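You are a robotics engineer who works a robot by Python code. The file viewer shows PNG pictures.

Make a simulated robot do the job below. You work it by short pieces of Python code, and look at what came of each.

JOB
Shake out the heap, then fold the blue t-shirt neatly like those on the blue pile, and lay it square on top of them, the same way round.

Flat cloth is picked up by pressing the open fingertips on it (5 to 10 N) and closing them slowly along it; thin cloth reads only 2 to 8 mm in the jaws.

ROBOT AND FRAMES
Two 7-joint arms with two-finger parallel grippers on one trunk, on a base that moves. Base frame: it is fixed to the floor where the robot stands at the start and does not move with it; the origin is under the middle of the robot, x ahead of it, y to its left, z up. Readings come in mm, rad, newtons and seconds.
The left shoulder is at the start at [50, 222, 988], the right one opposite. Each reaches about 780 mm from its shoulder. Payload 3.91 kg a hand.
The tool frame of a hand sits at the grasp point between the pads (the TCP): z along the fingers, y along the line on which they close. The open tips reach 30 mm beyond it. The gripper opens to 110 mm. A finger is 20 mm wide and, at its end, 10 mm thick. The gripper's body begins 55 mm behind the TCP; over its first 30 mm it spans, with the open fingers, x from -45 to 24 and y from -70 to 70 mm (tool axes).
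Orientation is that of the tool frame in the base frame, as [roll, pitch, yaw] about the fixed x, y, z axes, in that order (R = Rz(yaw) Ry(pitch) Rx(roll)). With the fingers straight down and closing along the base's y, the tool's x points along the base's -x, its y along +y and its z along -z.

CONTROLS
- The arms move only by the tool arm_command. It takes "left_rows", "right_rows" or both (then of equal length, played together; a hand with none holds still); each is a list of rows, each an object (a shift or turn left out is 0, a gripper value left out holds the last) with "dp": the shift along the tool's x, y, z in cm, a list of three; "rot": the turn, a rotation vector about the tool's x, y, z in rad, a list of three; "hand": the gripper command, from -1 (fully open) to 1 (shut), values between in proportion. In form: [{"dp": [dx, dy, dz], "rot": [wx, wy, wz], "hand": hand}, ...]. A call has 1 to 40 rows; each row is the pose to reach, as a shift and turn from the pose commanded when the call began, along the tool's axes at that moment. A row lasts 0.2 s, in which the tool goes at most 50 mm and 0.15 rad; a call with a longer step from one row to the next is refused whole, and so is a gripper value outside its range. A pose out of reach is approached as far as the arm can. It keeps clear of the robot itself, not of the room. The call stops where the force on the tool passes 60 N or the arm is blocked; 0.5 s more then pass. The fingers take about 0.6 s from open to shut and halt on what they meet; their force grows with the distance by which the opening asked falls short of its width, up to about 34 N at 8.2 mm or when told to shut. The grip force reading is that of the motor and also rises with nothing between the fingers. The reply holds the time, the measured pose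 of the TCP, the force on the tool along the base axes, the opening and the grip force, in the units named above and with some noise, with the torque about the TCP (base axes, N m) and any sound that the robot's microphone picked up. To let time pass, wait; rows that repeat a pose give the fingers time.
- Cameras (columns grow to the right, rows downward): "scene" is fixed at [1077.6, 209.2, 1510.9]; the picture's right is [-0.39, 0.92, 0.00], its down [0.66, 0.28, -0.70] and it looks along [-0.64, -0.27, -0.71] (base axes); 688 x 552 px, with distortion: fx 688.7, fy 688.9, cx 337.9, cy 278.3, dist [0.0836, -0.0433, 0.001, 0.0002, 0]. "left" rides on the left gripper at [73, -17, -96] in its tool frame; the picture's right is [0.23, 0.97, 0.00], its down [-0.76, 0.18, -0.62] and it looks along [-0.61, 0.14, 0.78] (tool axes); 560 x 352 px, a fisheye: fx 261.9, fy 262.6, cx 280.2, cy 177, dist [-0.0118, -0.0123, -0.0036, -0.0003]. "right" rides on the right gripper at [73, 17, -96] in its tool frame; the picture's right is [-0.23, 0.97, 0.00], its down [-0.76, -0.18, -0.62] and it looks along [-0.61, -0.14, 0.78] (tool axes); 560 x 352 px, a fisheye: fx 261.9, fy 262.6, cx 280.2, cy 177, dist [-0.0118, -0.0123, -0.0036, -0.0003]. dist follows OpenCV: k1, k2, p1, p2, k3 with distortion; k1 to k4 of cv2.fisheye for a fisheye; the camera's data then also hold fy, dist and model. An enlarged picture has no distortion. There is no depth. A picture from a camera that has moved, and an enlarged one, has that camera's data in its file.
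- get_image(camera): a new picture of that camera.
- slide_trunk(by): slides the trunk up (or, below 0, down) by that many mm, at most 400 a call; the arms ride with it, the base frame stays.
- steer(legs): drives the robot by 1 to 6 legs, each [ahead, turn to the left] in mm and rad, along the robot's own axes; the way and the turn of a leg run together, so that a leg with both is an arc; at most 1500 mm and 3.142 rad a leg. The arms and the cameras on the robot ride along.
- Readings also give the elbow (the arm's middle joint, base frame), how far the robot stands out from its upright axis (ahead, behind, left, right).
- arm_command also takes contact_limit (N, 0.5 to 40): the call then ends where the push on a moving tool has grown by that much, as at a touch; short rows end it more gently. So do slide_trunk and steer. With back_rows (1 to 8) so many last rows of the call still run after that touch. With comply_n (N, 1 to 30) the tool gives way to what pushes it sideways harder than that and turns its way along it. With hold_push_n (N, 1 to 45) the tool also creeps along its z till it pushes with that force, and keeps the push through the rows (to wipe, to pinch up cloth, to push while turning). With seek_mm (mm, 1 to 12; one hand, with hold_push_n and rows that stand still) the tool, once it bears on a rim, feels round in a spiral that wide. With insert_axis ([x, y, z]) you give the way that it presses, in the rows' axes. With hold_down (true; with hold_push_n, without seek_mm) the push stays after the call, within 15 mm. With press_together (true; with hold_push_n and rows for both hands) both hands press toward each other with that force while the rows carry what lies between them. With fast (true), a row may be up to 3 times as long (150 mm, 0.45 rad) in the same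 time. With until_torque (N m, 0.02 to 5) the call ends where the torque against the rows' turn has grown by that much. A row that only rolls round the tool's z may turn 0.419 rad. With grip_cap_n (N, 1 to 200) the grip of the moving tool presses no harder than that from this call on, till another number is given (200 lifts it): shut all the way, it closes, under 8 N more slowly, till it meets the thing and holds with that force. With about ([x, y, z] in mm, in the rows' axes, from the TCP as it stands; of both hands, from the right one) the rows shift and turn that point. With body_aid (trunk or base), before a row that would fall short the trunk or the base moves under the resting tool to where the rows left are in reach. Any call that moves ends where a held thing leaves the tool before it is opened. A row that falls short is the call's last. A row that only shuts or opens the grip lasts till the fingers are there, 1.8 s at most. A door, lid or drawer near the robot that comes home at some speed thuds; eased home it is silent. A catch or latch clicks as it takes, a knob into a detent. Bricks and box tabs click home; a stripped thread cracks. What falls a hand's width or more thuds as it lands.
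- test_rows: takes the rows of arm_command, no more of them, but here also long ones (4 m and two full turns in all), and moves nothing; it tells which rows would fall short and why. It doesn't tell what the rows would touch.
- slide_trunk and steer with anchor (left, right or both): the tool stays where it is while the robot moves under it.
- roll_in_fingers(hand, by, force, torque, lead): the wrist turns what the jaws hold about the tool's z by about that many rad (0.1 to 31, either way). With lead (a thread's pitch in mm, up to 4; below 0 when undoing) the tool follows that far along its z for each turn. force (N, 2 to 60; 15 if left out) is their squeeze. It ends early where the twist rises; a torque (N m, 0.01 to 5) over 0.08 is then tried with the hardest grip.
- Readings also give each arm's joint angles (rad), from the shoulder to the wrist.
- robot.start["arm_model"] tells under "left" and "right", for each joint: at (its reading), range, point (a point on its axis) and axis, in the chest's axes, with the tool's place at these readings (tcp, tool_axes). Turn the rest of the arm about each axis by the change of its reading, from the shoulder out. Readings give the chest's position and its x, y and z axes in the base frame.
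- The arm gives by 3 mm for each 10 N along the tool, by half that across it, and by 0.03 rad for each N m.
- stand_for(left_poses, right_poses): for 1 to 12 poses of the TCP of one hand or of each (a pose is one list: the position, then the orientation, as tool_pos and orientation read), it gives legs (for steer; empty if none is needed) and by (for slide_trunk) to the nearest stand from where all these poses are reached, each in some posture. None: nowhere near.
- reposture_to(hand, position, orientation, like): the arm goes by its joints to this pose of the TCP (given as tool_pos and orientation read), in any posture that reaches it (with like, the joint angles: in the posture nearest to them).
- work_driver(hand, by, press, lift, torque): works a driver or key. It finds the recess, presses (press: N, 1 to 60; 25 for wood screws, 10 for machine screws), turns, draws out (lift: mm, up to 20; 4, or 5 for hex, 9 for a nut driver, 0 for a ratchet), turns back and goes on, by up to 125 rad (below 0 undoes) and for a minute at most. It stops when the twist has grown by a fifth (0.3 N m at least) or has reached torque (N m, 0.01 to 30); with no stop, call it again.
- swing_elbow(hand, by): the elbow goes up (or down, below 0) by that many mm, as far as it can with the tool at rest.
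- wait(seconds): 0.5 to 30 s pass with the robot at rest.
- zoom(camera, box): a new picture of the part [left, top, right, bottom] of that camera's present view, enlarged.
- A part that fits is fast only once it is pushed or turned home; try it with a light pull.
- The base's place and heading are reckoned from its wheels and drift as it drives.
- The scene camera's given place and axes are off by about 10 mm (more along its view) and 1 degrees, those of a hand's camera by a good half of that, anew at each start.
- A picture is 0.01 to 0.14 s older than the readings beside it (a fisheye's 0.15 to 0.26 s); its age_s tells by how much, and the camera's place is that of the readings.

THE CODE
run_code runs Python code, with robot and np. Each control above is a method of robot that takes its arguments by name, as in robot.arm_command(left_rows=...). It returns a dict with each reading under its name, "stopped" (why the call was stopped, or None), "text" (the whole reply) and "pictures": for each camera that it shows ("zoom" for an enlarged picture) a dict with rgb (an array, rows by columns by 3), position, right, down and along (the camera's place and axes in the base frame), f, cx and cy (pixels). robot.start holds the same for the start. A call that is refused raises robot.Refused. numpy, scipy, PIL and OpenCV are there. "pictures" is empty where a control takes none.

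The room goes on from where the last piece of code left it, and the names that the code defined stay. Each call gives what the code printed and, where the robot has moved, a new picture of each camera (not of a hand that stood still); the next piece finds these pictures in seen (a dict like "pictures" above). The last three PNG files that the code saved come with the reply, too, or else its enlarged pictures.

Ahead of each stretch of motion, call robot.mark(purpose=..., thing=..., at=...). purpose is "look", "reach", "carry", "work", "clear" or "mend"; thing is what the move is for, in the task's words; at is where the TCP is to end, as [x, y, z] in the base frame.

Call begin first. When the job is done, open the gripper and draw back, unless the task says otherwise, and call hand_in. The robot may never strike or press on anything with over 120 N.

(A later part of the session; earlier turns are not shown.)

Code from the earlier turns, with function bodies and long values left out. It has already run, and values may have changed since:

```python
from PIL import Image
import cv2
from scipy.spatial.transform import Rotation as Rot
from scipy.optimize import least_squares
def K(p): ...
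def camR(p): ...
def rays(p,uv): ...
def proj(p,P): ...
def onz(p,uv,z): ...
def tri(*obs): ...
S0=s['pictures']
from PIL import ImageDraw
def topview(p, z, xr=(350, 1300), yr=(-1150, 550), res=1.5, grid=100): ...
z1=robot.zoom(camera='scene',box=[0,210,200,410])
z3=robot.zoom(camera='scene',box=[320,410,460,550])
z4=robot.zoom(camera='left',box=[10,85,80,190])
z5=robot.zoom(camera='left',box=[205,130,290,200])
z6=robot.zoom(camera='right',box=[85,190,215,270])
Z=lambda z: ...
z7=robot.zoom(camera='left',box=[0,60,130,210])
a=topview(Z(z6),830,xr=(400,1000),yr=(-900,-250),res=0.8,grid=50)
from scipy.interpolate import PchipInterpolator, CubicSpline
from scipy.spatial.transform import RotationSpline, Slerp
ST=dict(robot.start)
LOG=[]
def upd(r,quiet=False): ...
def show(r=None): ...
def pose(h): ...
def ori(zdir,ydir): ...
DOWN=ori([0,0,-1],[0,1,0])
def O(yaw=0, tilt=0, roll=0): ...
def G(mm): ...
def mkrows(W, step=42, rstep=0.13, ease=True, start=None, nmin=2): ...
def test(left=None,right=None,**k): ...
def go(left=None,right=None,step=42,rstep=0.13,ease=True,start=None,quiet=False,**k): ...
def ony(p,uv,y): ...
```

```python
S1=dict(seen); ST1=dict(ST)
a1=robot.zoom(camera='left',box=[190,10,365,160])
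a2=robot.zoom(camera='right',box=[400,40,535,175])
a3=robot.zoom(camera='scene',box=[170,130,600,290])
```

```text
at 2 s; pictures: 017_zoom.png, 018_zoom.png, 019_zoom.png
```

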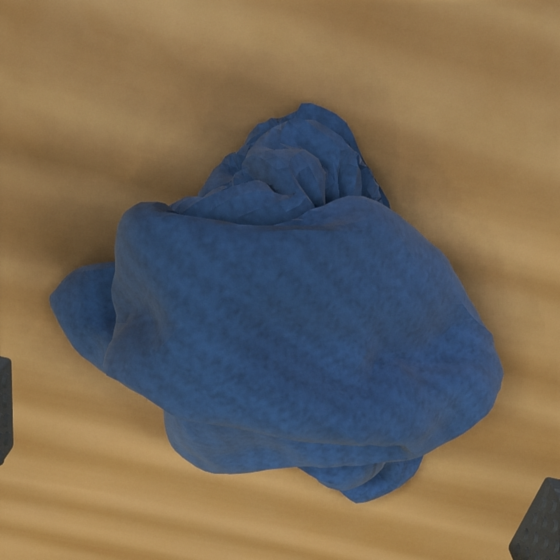

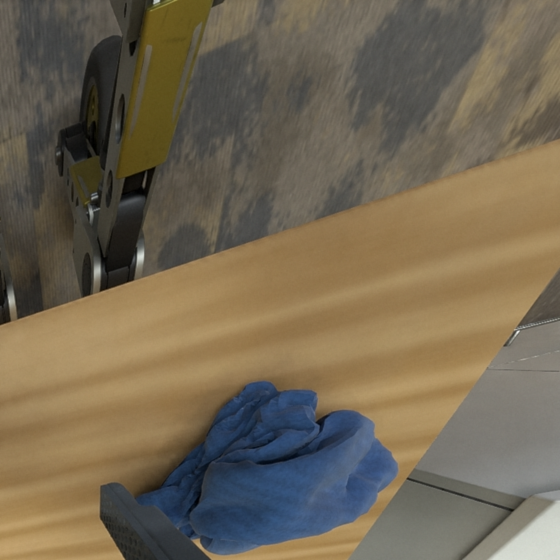

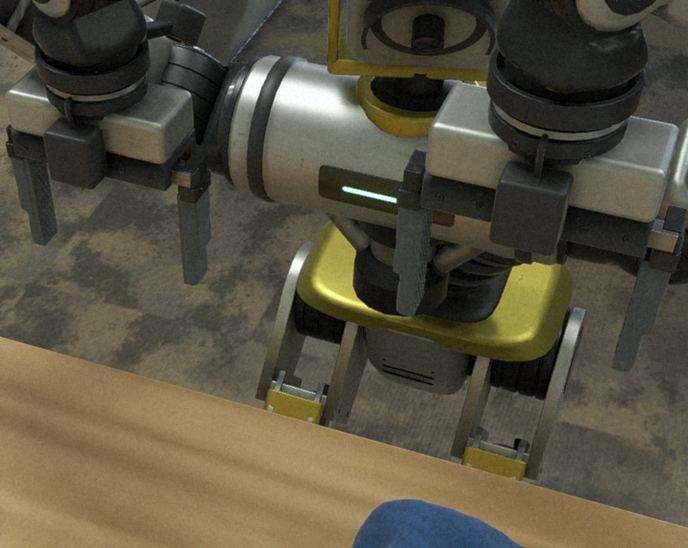

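```python
def tipcorners(h,st=None):
    st=st or ST
    p=np.array(st[h+'_tool_pos']); R=Rot.from_euler('xyz',st[h+'_orientation']); o=st[h+'_opening']/2
    return [p+R.apply([[x,sg*y,30] for x,y in((-10,o),(10,o),(10,o+10),(-10,o+10))]) for sg in(-1,1)]
def overlay(p,polys,sc=2,name=None,pts=None):
    im=Image.fromarray(p['rgb']); im=im.resize((im.width*sc,im.height*sc),Image.LANCZOS); d=ImageDraw.Draw(im)
    for Q in polys:
        u=(proj(p,Q)+0.5)*sc; d.line([tuple(x) for x in np.r_[u,u[:1]]],fill=(255,0,0))
    for i,q in enumerate(pts if pts is not None else []):
        u=(proj(p,q)[0]+0.5)*sc; d.ellipse([u[0]-3,u[1]-3,u[0]+3,u[1]+3],outline=(255,255,0)); d.text((u[0]+4,u[1]),str(i),fill=(255,255,0))
    if name: im.save(name)
    return im
T=tipcorners('left')+tipcorners('right')
overlay(Z(a3),T,2,'a.png')
zl=robot.zoom(camera='left',box=[150,80,400,200]); zr=robot.zoom(camera='right',box=[160,80,410,200])
overlay(Z(zl),T[:2],2,'b.png'); overlay(Z(zr),T[2:],2,'c.png')
zl0=dict(S0['left'])
print('flap corner',tri((Z(a1),(145,204)),(S0['left'],(217,173))))
print('flap bump',tri((Z(a1),(355,197)),(S0['left'],(285,170))))
print('tip',tri((Z(a1),(51,298)),(S0['left'],(191,178))))
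print('near',tri((Z(a1),(304,103)),(Z(z5),(346,94))))
```

```text
flap corner (array([618.1,  85.9, 852.4]), [2.6, 2.6])
flap bump (array([591.5, 200.9, 839.8]), [13.5, 13.5])
tip (array([700.7,  20.1, 786.6]), [0.3, 0.3])
near (array([563.7, 152.1, 779.7]), [1.7, 1.7])
at 2 s; pictures: a.png, b.png, c.png
```

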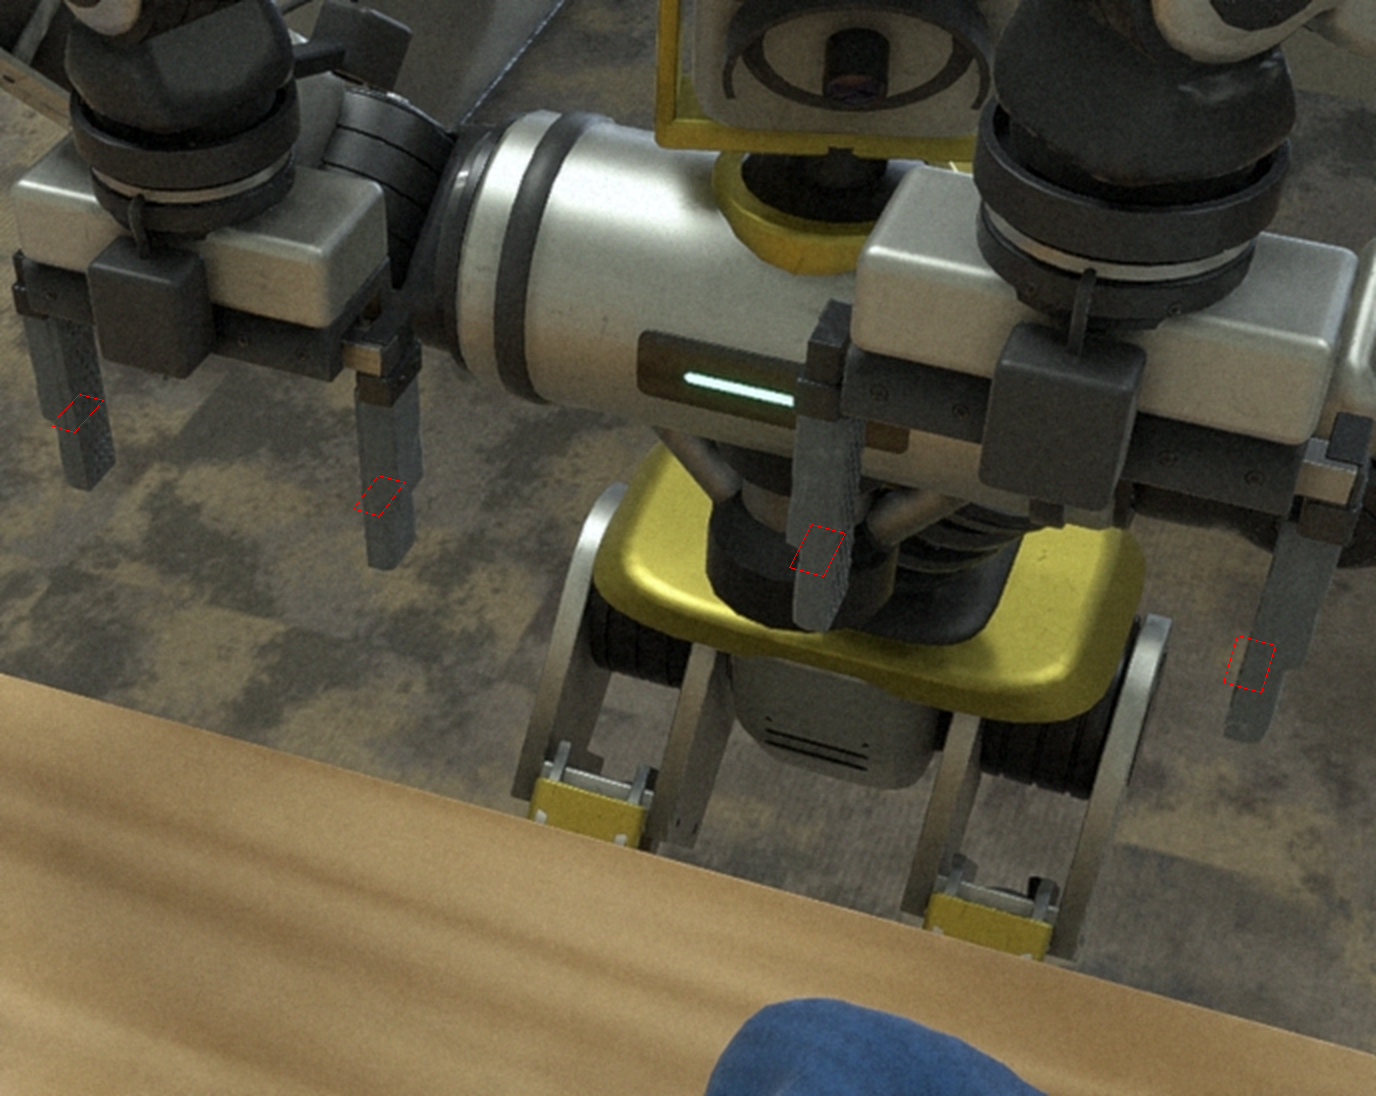

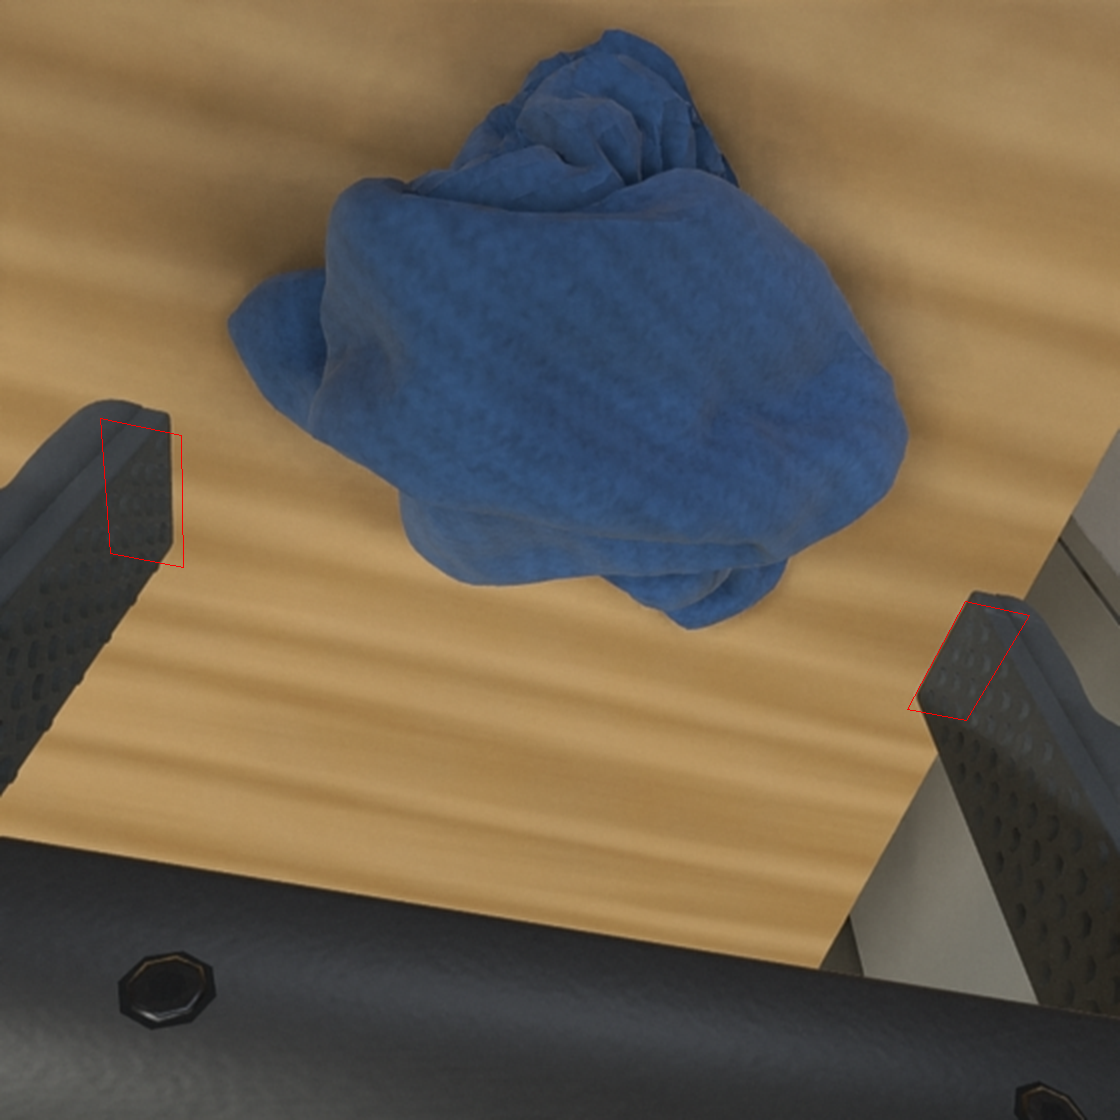

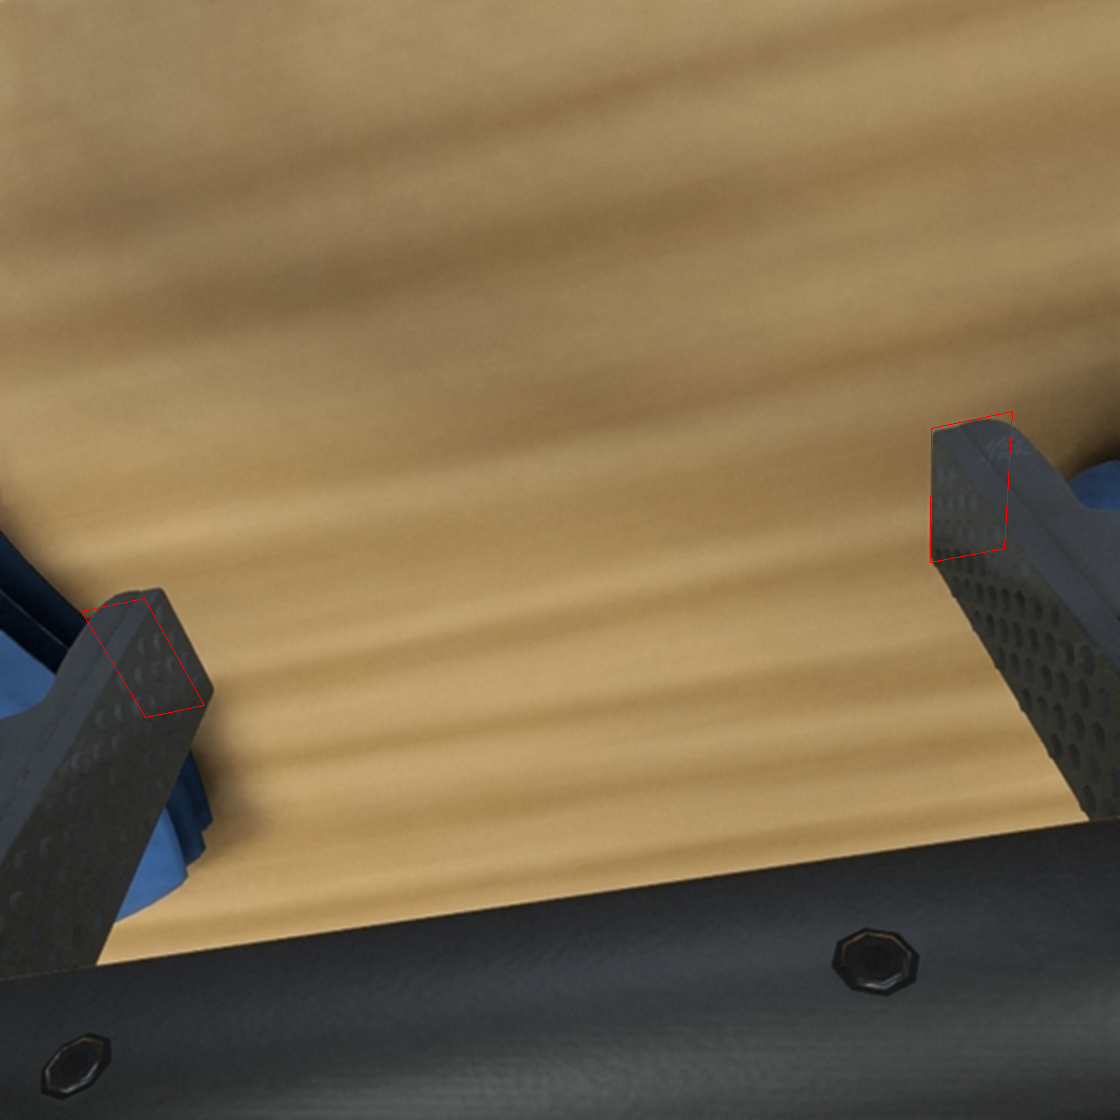

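```python
b1=robot.zoom(camera='right',box=[40,85,205,245])
b2=robot.zoom(camera='left',box=[10,20,70,125])
b3=robot.zoom(camera='left',box=[410,0,450,40])
for i,b in enumerate((b1,b2,b3)): overlay(Z(b),[],2,'abc'[i]+'.png')
```

```text
at 2 s; pictures: a.png, b.png, c.png
```

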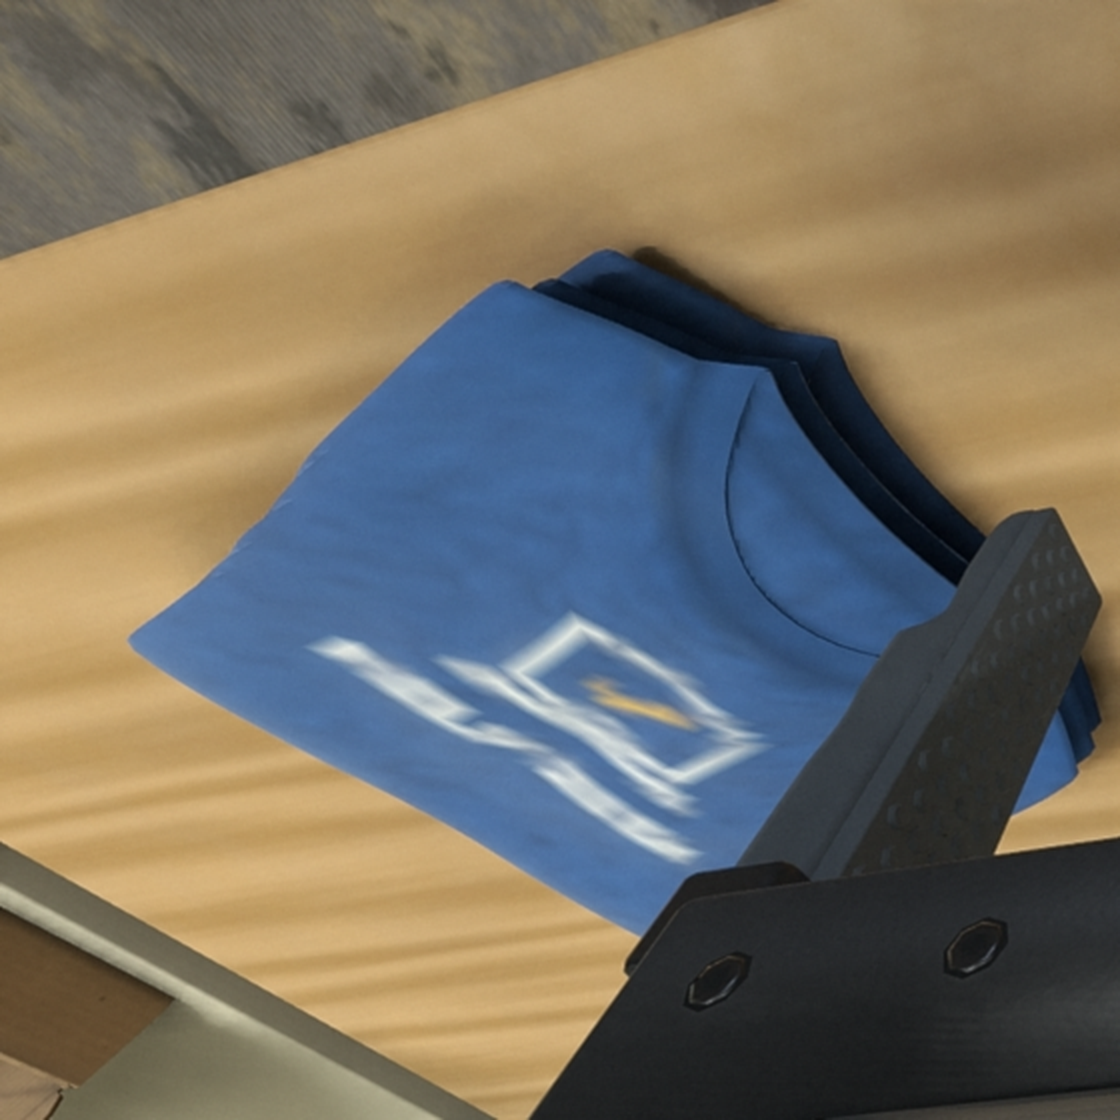

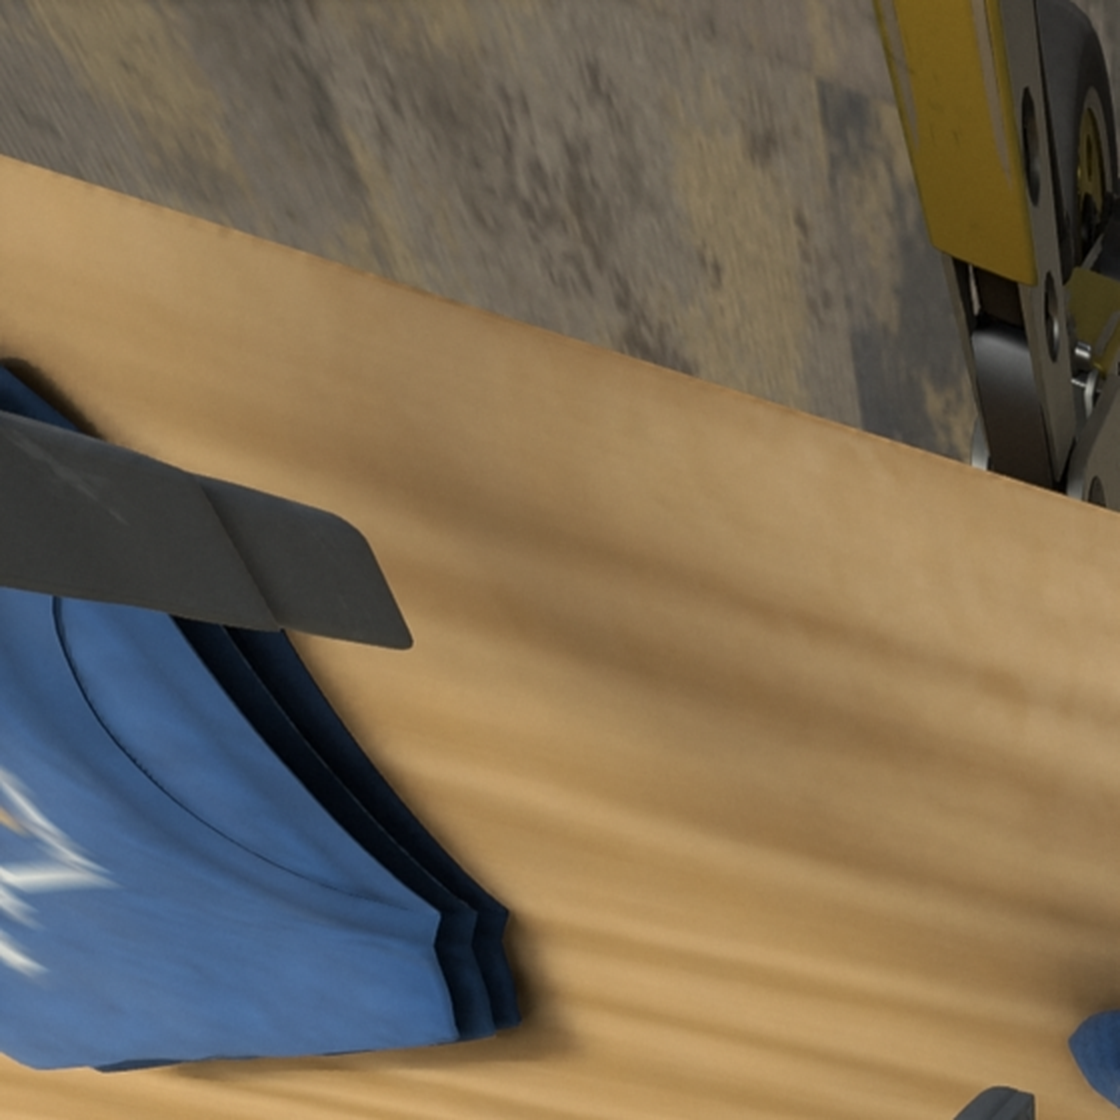

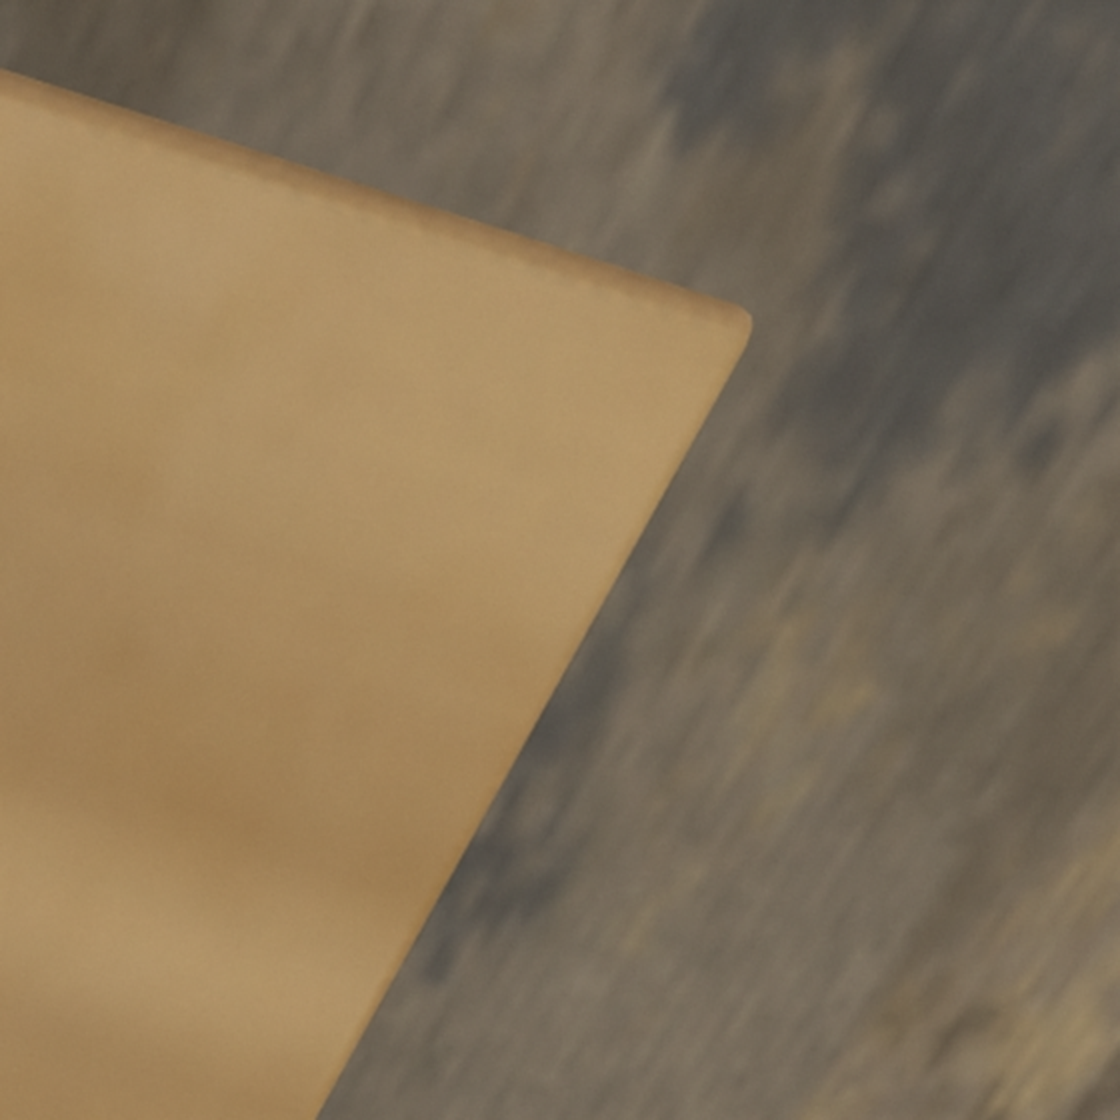

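```python
CAL={c:np.zeros(6) for c in('scene','left','right')}
def cal(p,c,x=None,base=None):
    x=CAL[c] if x is None else x
    R=camR(p); R2=R@Rot.from_rotvec(x[:3]).as_matrix(); pos=p['position']+R@x[3:]
    if base is not None:
        Rb=Rot.from_euler('z',base[2]).as_matrix(); R2=Rb@R2; pos=Rb@pos+np.r_[base[:2],0]
    q=dict(p); q.update(position=pos,right=R2[:,0],down=R2[:,1],along=R2[:,2]); return q
h2=lambda u,v:((u-0.5)/2,(v-0.5)/2)
# (camera, picture, at start?, pixel)
PT={'corner':[('scene',S0['scene'],0,(680.3,390.5)),('left',S0['left'],1,(397.5,110)),('right',S0['right'],1,(534,100)),('left',Z(b3),0,h2(757,315)),('left',Z(z7),1,(344,243))],
'nn':[('scene',Z(z1),0,(333,155)),('left',Z(z4),1,(182,434)),('right',Z(z6),1,(468,200)),('right',Z(b1),0,h2(768,367))],
'nf':[('scene',Z(z1),0,(238,371)),('left',Z(z4),1,(257,514)),('left',Z(b2),0,h2(441,913))],
'bnn':[('scene',Z(z1),0,(354,212)),('left',Z(z4),1,(213,433)),('right',Z(z6),1,(494,163)),('right',Z(b1),0,h2(836,340))],
'bnf':[('scene',Z(z1),0,(258,427)),('left',Z(z4),1,(274,507)),('left',Z(b2),0,h2(509,912))],
'sn':[('scene',Z(z1),0,(302,56)),('right',Z(b1),0,h2(505,280)),('left',Z(z4),1,(105,394))],
'sf':[('scene',Z(z1),0,(100,459)),('left',Z(b2),0,h2(457,1040)),('right',Z(b1),0,h2(1077,776))],
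'bn':[('right',Z(z6),1,(61,321)),('right',Z(b1),0,h2(129,641))],
'tip':[('scene',Z(z3),0,(100,128)),('left',Z(a1),0,(51,298)),('left',Z(b2),0,h2(1068,1042))],
'hn':[('left',Z(a1),0,(304,103)),('left',Z(z5),1,(346,94))],
}
def tp(h,x,y,st=ST1): return np.array(st[h+'_tool_pos'])+Rot.from_euler('xyz',st[h+'_orientation']).apply([x,y,29.5])
KN=[('scene',Z(a3),h2(77,488),tp('right',-9.5,-59.5)),('scene',Z(a3),h2(379,568),tp('right',-9.5,59.5)),('scene',Z(a3),h2(809,626),tp('left',-9.5,-59.5)),('scene',Z(a3),h2(1243,739),tp('left',-9.5,59.5)),
('left',Z(zl),h2(171,478),tp('left',0,-55)),('left',Z(zl),h2(943,645),tp('left',0,55)),('right',Z(zr),h2(189,641),tp('right',0,-55)),('right',Z(zr),h2(931.5,495),tp('right',0,55))]
ED=[('scene',Z(z1),0,[(130,0),(688,158)]),('scene',S0['scene'],0,[(0,203),(680,390.5)]),('right',Z(b1),0,[h2(0,261),h2(778,0)]),('left',Z(b2),0,[h2(0,154),h2(1120,513)]),('right',Z(a2),0,[(0,324),(560,140)]),('left',Z(b3),0,[h2(0,72)])]
names=list(PT); X0=[tri(*[(o[1],o[3]) for o in PT[n]])[0] for n in names]
def res(v):
    C={c:v[6*i:6*i+6] for i,c in enumerate(('scene','left','right'))}; b=v[18:21]; ye=v[21]; X=v[22:].reshape(-1,3); r=[]
    def ang(p,uv,P):
        d=P-p['position']; d/=np.linalg.norm(d); return np.cross(rays(p,uv)[0],d)/0.0025
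    for n,x in zip(names,X):
        for c,p,st,uv in PT[n]: r+=list(ang(cal(p,c,C[c],b if st else None),uv,x))
    for c,p,uv,P in KN: r+=list(ang(cal(p,c,C[c]),uv,P)*(1 if c=='scene' else 0.4))
    for c,p,st,uvs in ED:
        for q in onz(cal(p,c,C[c]),uvs,X[0][2]): r.append((q[0]-X[0][0]-ye*(q[1]-X[0][1]))/2)
    r+=list(C['scene']/np.r_[[0.015]*3,8,8,15])+list(C['left']/np.r_[[0.008]*3,4,4,6])+list(C['right']/np.r_[[0.008]*3,4,4,6])+list(b/[4,4,0.004])+[ye/0.01]
    return np.array(r)
sol=least_squares(res,np.r_[np.zeros(22),np.ravel(X0)],loss='soft_l1',x_scale='jac')
v=sol.x; np.set_printoptions(precision=3,suppress=True,linewidth=160)
print(v[:18].reshape(3,6),v[18:22]); 
for n,x in zip(names,v[22:].reshape(-1,3)): print(n,x)
print(np.round(res(v),1))
for i,c in enumerate(('scene','left','right')): CAL[c]=v[6*i:6*i+6].copy()
PILE=dict(zip(names,v[22:].reshape(-1,3)))
```

```text
[[ -0.001  -0.001   0.016  -2.852 -17.194 -11.592]
 [  0.002  -0.011  -0.002   1.559   2.874   0.847]
 [ -0.001   0.004  -0.007  -1.644   1.813  -3.768]] [11.445  4.967 -0.001 -0.016]
corner [444.475 397.493 803.449]
nn [ 551.916 -366.198  843.125]
nf [ 690.771 -323.384  841.912]
bnn [ 557.28  -361.27   807.037]
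bnf [ 694.793 -320.952  807.83 ]
sn [ 504.425 -420.108  855.406]
sf [ 761.046 -341.454  854.47 ]
bn [ 595.231 -697.138  853.399]
tip [689.322  26.427 825.512]
hn [564.597 150.708 804.579]
[-0.  -0.2 -0.  -0.1 -0.7 -0.5  0.4  0.8  1.4 -0.7  0.7  0.6  0.7 -0.5 -0.1  0.5  0.4 -0.7  0.1 -0.8  1.1 -0.1  0.6 -0.5 -0.2 -0.1  0.   0.6 -0.5  0.  -0.3
 -0.3  0.1 -0.1  0.2 -0.3  0.2  0.2 -0.3 -0.1 -0.  -0.  -0.1  0.2 -0.2  0.  -0.3  0.2  0.1  0.  -0.1 -0.   0.1 -0.1 -0.  -0.1  0.1 -0.4  0.2  0.2  0.2 -0.
  0.  -0.   0.  -0.  -0.  -0.4  0.3  0.3  1.3 -1.4 -0.1 -0.7  0.4  0.   0.   0.  -0.  -0.  -0.   0.1 -0.  -0.1 -0.5 -0.4 -0.1  0.4  0.4  0.1 -0.   0.  -0.
  0.  -0.   0.  -0.4  0.5  0.1 -0.8  0.5  0.5  0.5  0.  -0.5 -0.4  0.3  0.4  1.  -0.6  0.8 -0.5  0.4 -0.1 -0.  -0.1  0.  -0.1  0.1 -0.  -1.4 -0.3  1.4 -0.3
  0.6 -0.1  0.1  0.2 -0.7 -0.5  0.5 -0.1 -0.1  1.1 -0.4 -2.1 -0.8  0.2 -1.4 -0.3  0.4  0.7  0.1 -0.2  0.5 -0.8 -0.4  0.5 -0.6  2.9  1.2 -0.3 -1.6]
at 2 s; pictures: none, as the robot has not moved
```

```python
def C(c,src=None): return cal((src or seen)[c],c)
def zoom(c,box,name=None,sc=1):
    p=cal(robot.zoom(camera=c,box=[int(b) for b in box])['pictures']['zoom'],c)
    if name: overlay(p,[],sc,name)
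    return p
# plane sweep on the flap
pa=cal(Z(a1),'left'); pb=zoom('scene',[370,340,590,520])
def patch(p,c,n=(0,0,1),hw=22):
    g=np.arange(-hw,hw,1.0); X,Y=np.meshgrid(g,g); P=np.c_[X.ravel(),Y.ravel(),0*X.ravel()]+c
    u=proj(p,P).astype(np.float32); a=cv2.remap(p['rgb'][...,2].astype(np.float32),u[:,0].reshape(X.shape),u[:,1].reshape(X.shape),cv2.INTER_LINEAR)
    a=cv2.GaussianBlur(a,(0,0),1.2)-cv2.GaussianBlur(a,(0,0),5); return a/np.linalg.norm(a)
for uv in[(200,270),(260,290),(320,300),(380,290),(260,350),(330,360),(420,340)]:
    sc=[(float((patch(pa,onz(pa,uv,z)[0])*patch(pb,onz(pa,uv,z)[0])).sum()),z) for z in np.arange(830,950,1.0)]
    b=max(sc); print(uv,round(b[0],2),onz(pa,uv,b[1])[0])
test(left=[((635,170,960),O(0,0),75),((635,170,870),O(0,0),75)])
```

```text
(200, 270) 0.63 [622.351 118.742 935.   ]
(260, 290) 0.32 [629.006 145.186 920.   ]
(320, 300) 0.37 [627.45  172.667 919.   ]
(380, 290) 0.25 [625.265 203.627 887.   ]
(260, 350) 0.35 [645.351 149.713 948.   ]
(330, 360) 0.29 [666.751 189.22  883.   ]
(420, 340) 0.17 [626.535 216.395 945.   ]
8 rows: every row is in reach
at 2 s; pictures: scene, 025_zoom.png
```

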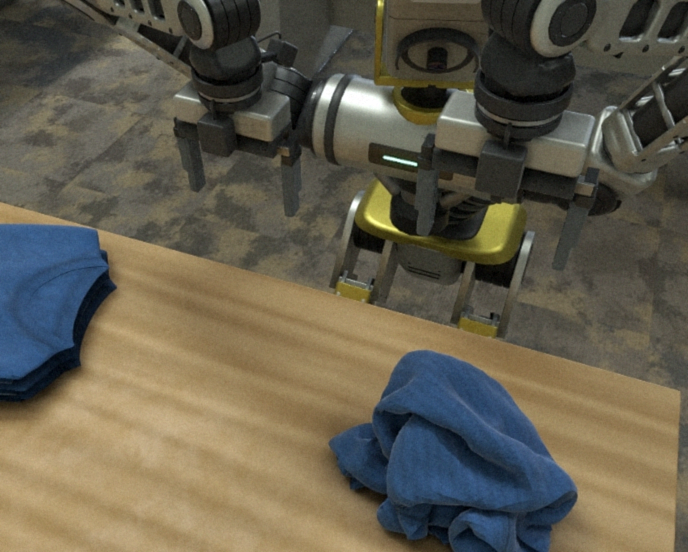

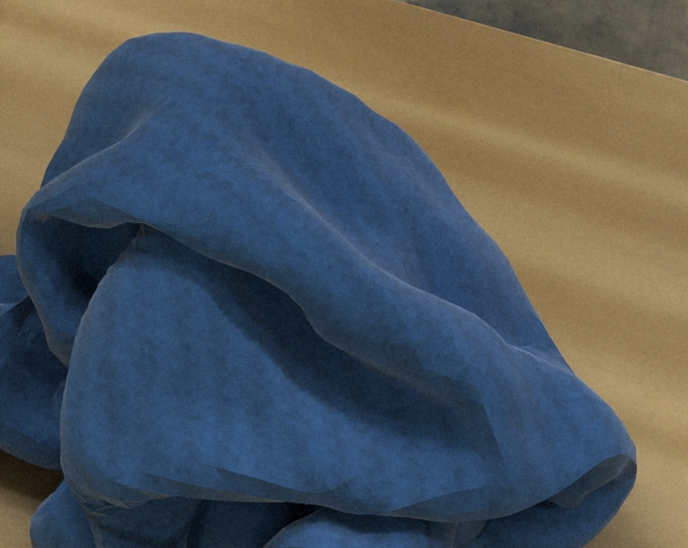

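```python
robot.mark(purpose='reach',thing='heap (blue t-shirt)',at=[635,155,885])
go(left=[((632,155,980),O(0,0),70),((635,155,885),O(0,0),70)])
pA=zoom('left',[150,40,410,240],'a.png')
r=upd(robot.arm_command(left_rows=[{'hand':G(45)},{'hand':G(22)},{'hand':1}]))
```

```text
t 3.6 stopped: None
  left [633.7, 154.2, 886.8] [3.14, -0.002, -3.142] F [-2.0, -0.3, 3.7] open 69.9 g 0.0 q [2.323, 0.616, -2.204, 1.915, -1.037, 1.272, -2.119] el [474.0, 382.0, 1152.0]
  right [544.3, -135.2, 1062.2] [3.142, 0.0, 3.14] F [1.4, -0.1, 1.6] open 109.9 g 0.0 q [2.585, 0.658, -1.854, 1.861, -0.719, 1.716, -1.991] el [416.0, -388.0, 1195.0]
  base [234.9, 0.1, -0.003] chest [231.3, 1.5, 988.6]
   left joints allow a turn about the tool's z of [0.873, -5.236]
t 10.6 stopped: None
  left [633.8, 154.6, 886.3] [-3.138, 0.002, 3.142] F [0.2, -0.7, 3.0] open 8.1 g 18.6 q [2.321, 0.621, -2.203, 1.918, -1.04, 1.269, -2.119] el [474.0, 384.0, 1151.0]
  right [544.4, -135.2, 1062.2] [3.142, 0.0, 3.14] F [1.4, -0.1, 1.5] open 109.9 g 0.1 q [2.585, 0.658, -1.854, 1.861, -0.719, 1.716, -1.991] el [416.0, -388.0, 1195.0]
  base [234.9, 0.1, -0.003] chest [231.4, 1.5, 988.5]
   left_mean force [-0.12, -0.69, 2.99]
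   right_mean force [1.41, -0.08, 1.58]
   left joints allow a turn about the tool's z of [0.873, -5.236]
at 11 s; pictures: scene, left, a.png
```

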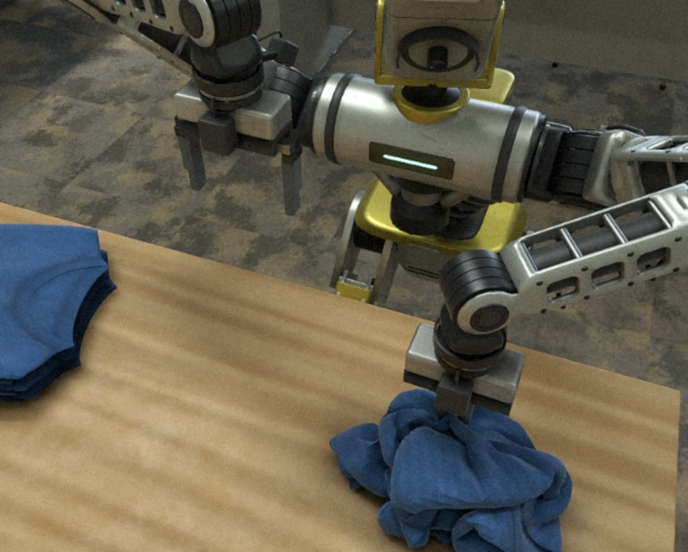

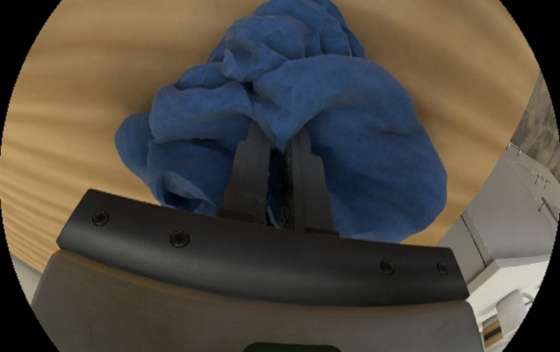

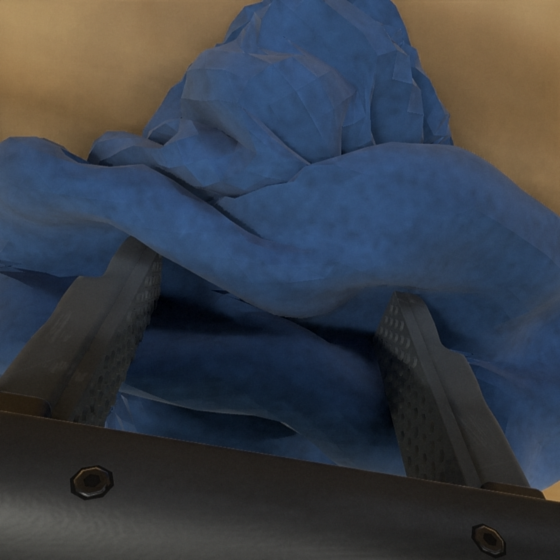

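```python
robot.mark(purpose='work',thing='heap: lift it to hang out',at=[640,100,1640])
upd(robot.slide_trunk(by=245))
test(left=[((640,140,1350),O(-10,35)),((650,100,1640),O(-20,80))],right=[((520,-220,1200),O(25,40)),((520,-230,1060),O(60,85))])
```

```text
t 14.2 stopped: None
  left [633.8, 154.8, 1129.9] [-3.138, 0.0, 3.142] F [0.0, -1.4, -0.2] open 7.4 g 16.8 q [2.316, 0.623, -2.203, 1.92, -1.044, 1.267, -2.117] el [474.0, 384.0, 1396.0]
  right [545.1, -135.0, 1306.6] [3.142, 0.0, 3.14] F [-0.7, 0.4, 2.6] open 109.9 g 0.0 q [2.581, 0.658, -1.852, 1.861, -0.723, 1.716, -1.99] el [417.0, -388.0, 1440.0]
  base [234.9, 0.1, -0.003] chest [231.7, 1.6, 1233.8]
15 rows: right hand would fall short: row 6, 7, 8, 9, 10, 11, 12, 13, 14, 15 (row 6: joint 4 at its end (1 is at the shoulder); short by 14.0 mm and 0.087 rad; another posture of the arm reaches the last pose; with body_aid the robot looks for a place from which the rows are in reach)
at 14 s; pictures: scene, right, left
```

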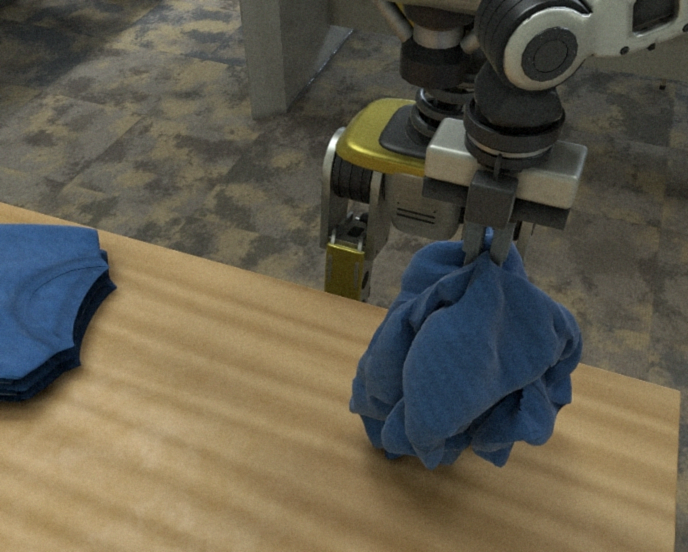

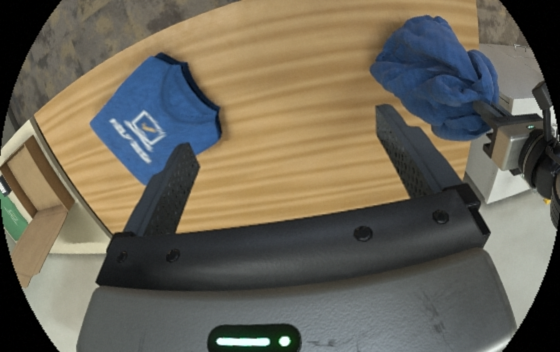

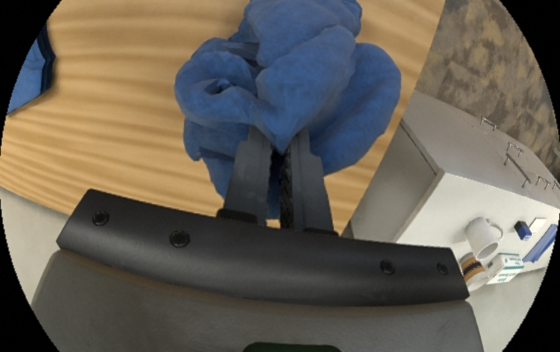

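```python
S2=dict(seen); ST2=dict(ST)
pP=zoom('right',[85,50,230,190])
topview(pP,852,xr=(400,1000),yr=(-900,-250),res=0.8,grid=50).save('a.png')
robot.mark(purpose='work',thing='heap: lift it to hang out',at=[650,100,1560])
r=go(left=[((640,140,1350),O(-10,35)),((650,100,1560),O(-20,75))])
```

```text
t 17.9 stopped: None
  left [649.0, 98.9, 1561.8] [3.135, 1.304, 2.786] F [0.7, -0.8, 3.4] open 7.0 g 14.7 q [2.646, 0.654, -1.545, 1.632, -1.548, 1.203, -2.302] el [399.0, 389.0, 1452.0]
  right [544.6, -135.3, 1307.0] [3.142, 0.0, 3.14] F [-1.1, 0.0, 0.9] open 109.9 g 0.0 q [2.583, 0.658, -1.85, 1.859, -0.721, 1.717, -1.99] el [417.0, -388.0, 1440.0]
  base [234.9, 0.1, -0.003] chest [231.6, 1.5, 1233.2]
   left joints allow a turn about the tool's z of [0.698, -5.236]
at 18 s; pictures: scene, left, a.png
```

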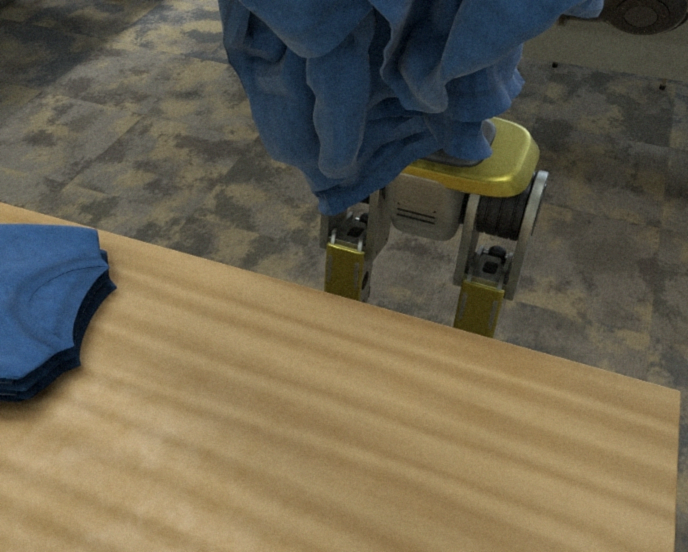

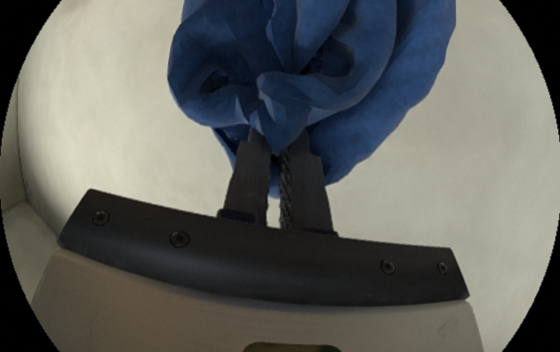

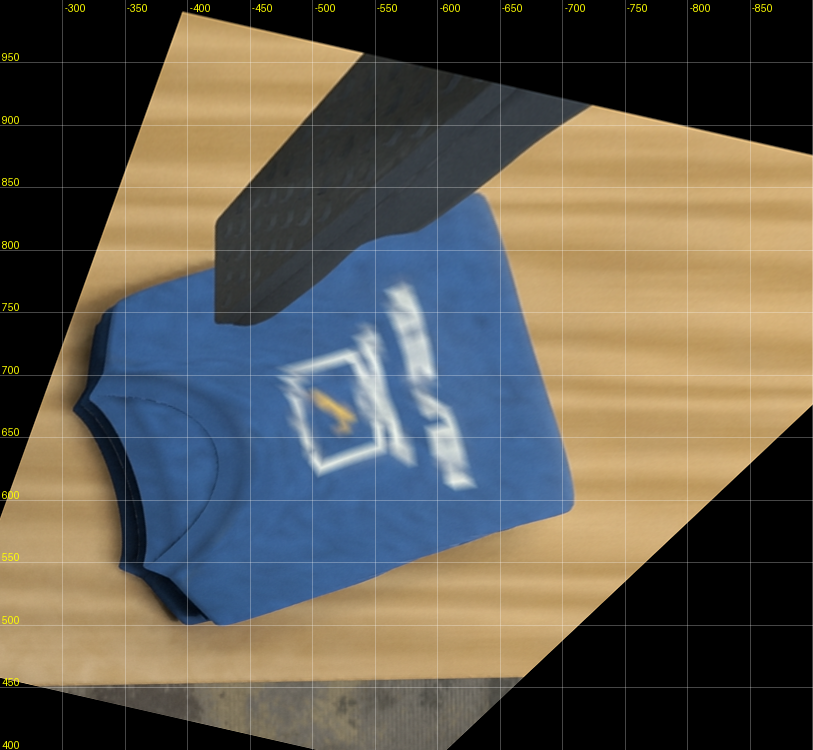

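```python
show()
q1=zoom('scene',[210,0,610,230],'a.png',2)
rr=robot.get_image(camera='right'); qr=cal(rr['pictures']['right'],'right'); overlay(qr,[],2,'b.png')
q2=zoom('scene',[270,110,420,230],'c.png',1)
```

```text
t 17.9 stopped: None
  left [649.0, 98.9, 1561.8] [3.135, 1.304, 2.786] F [0.7, -0.8, 3.4] open 7.0 g 14.7 q [2.646, 0.654, -1.545, 1.632, -1.548, 1.203, -2.302] el [399.0, 389.0, 1452.0]
  right [544.6, -135.3, 1307.0] [3.142, 0.0, 3.14] F [-1.1, 0.0, 0.9] open 109.9 g 0.0 q [2.583, 0.658, -1.85, 1.859, -0.721, 1.717, -1.99] el [417.0, -388.0, 1440.0]
  base [234.9, 0.1, -0.003] chest [231.6, 1.5, 1233.2]
   left joints allow a turn about the tool's z of [0.698, -5.236]
   left_mean force [-0.12, -0.69, 2.99]
   right_mean force [1.41, -0.08, 1.58]
at 20 s; pictures: a.png, b.png, c.png
```

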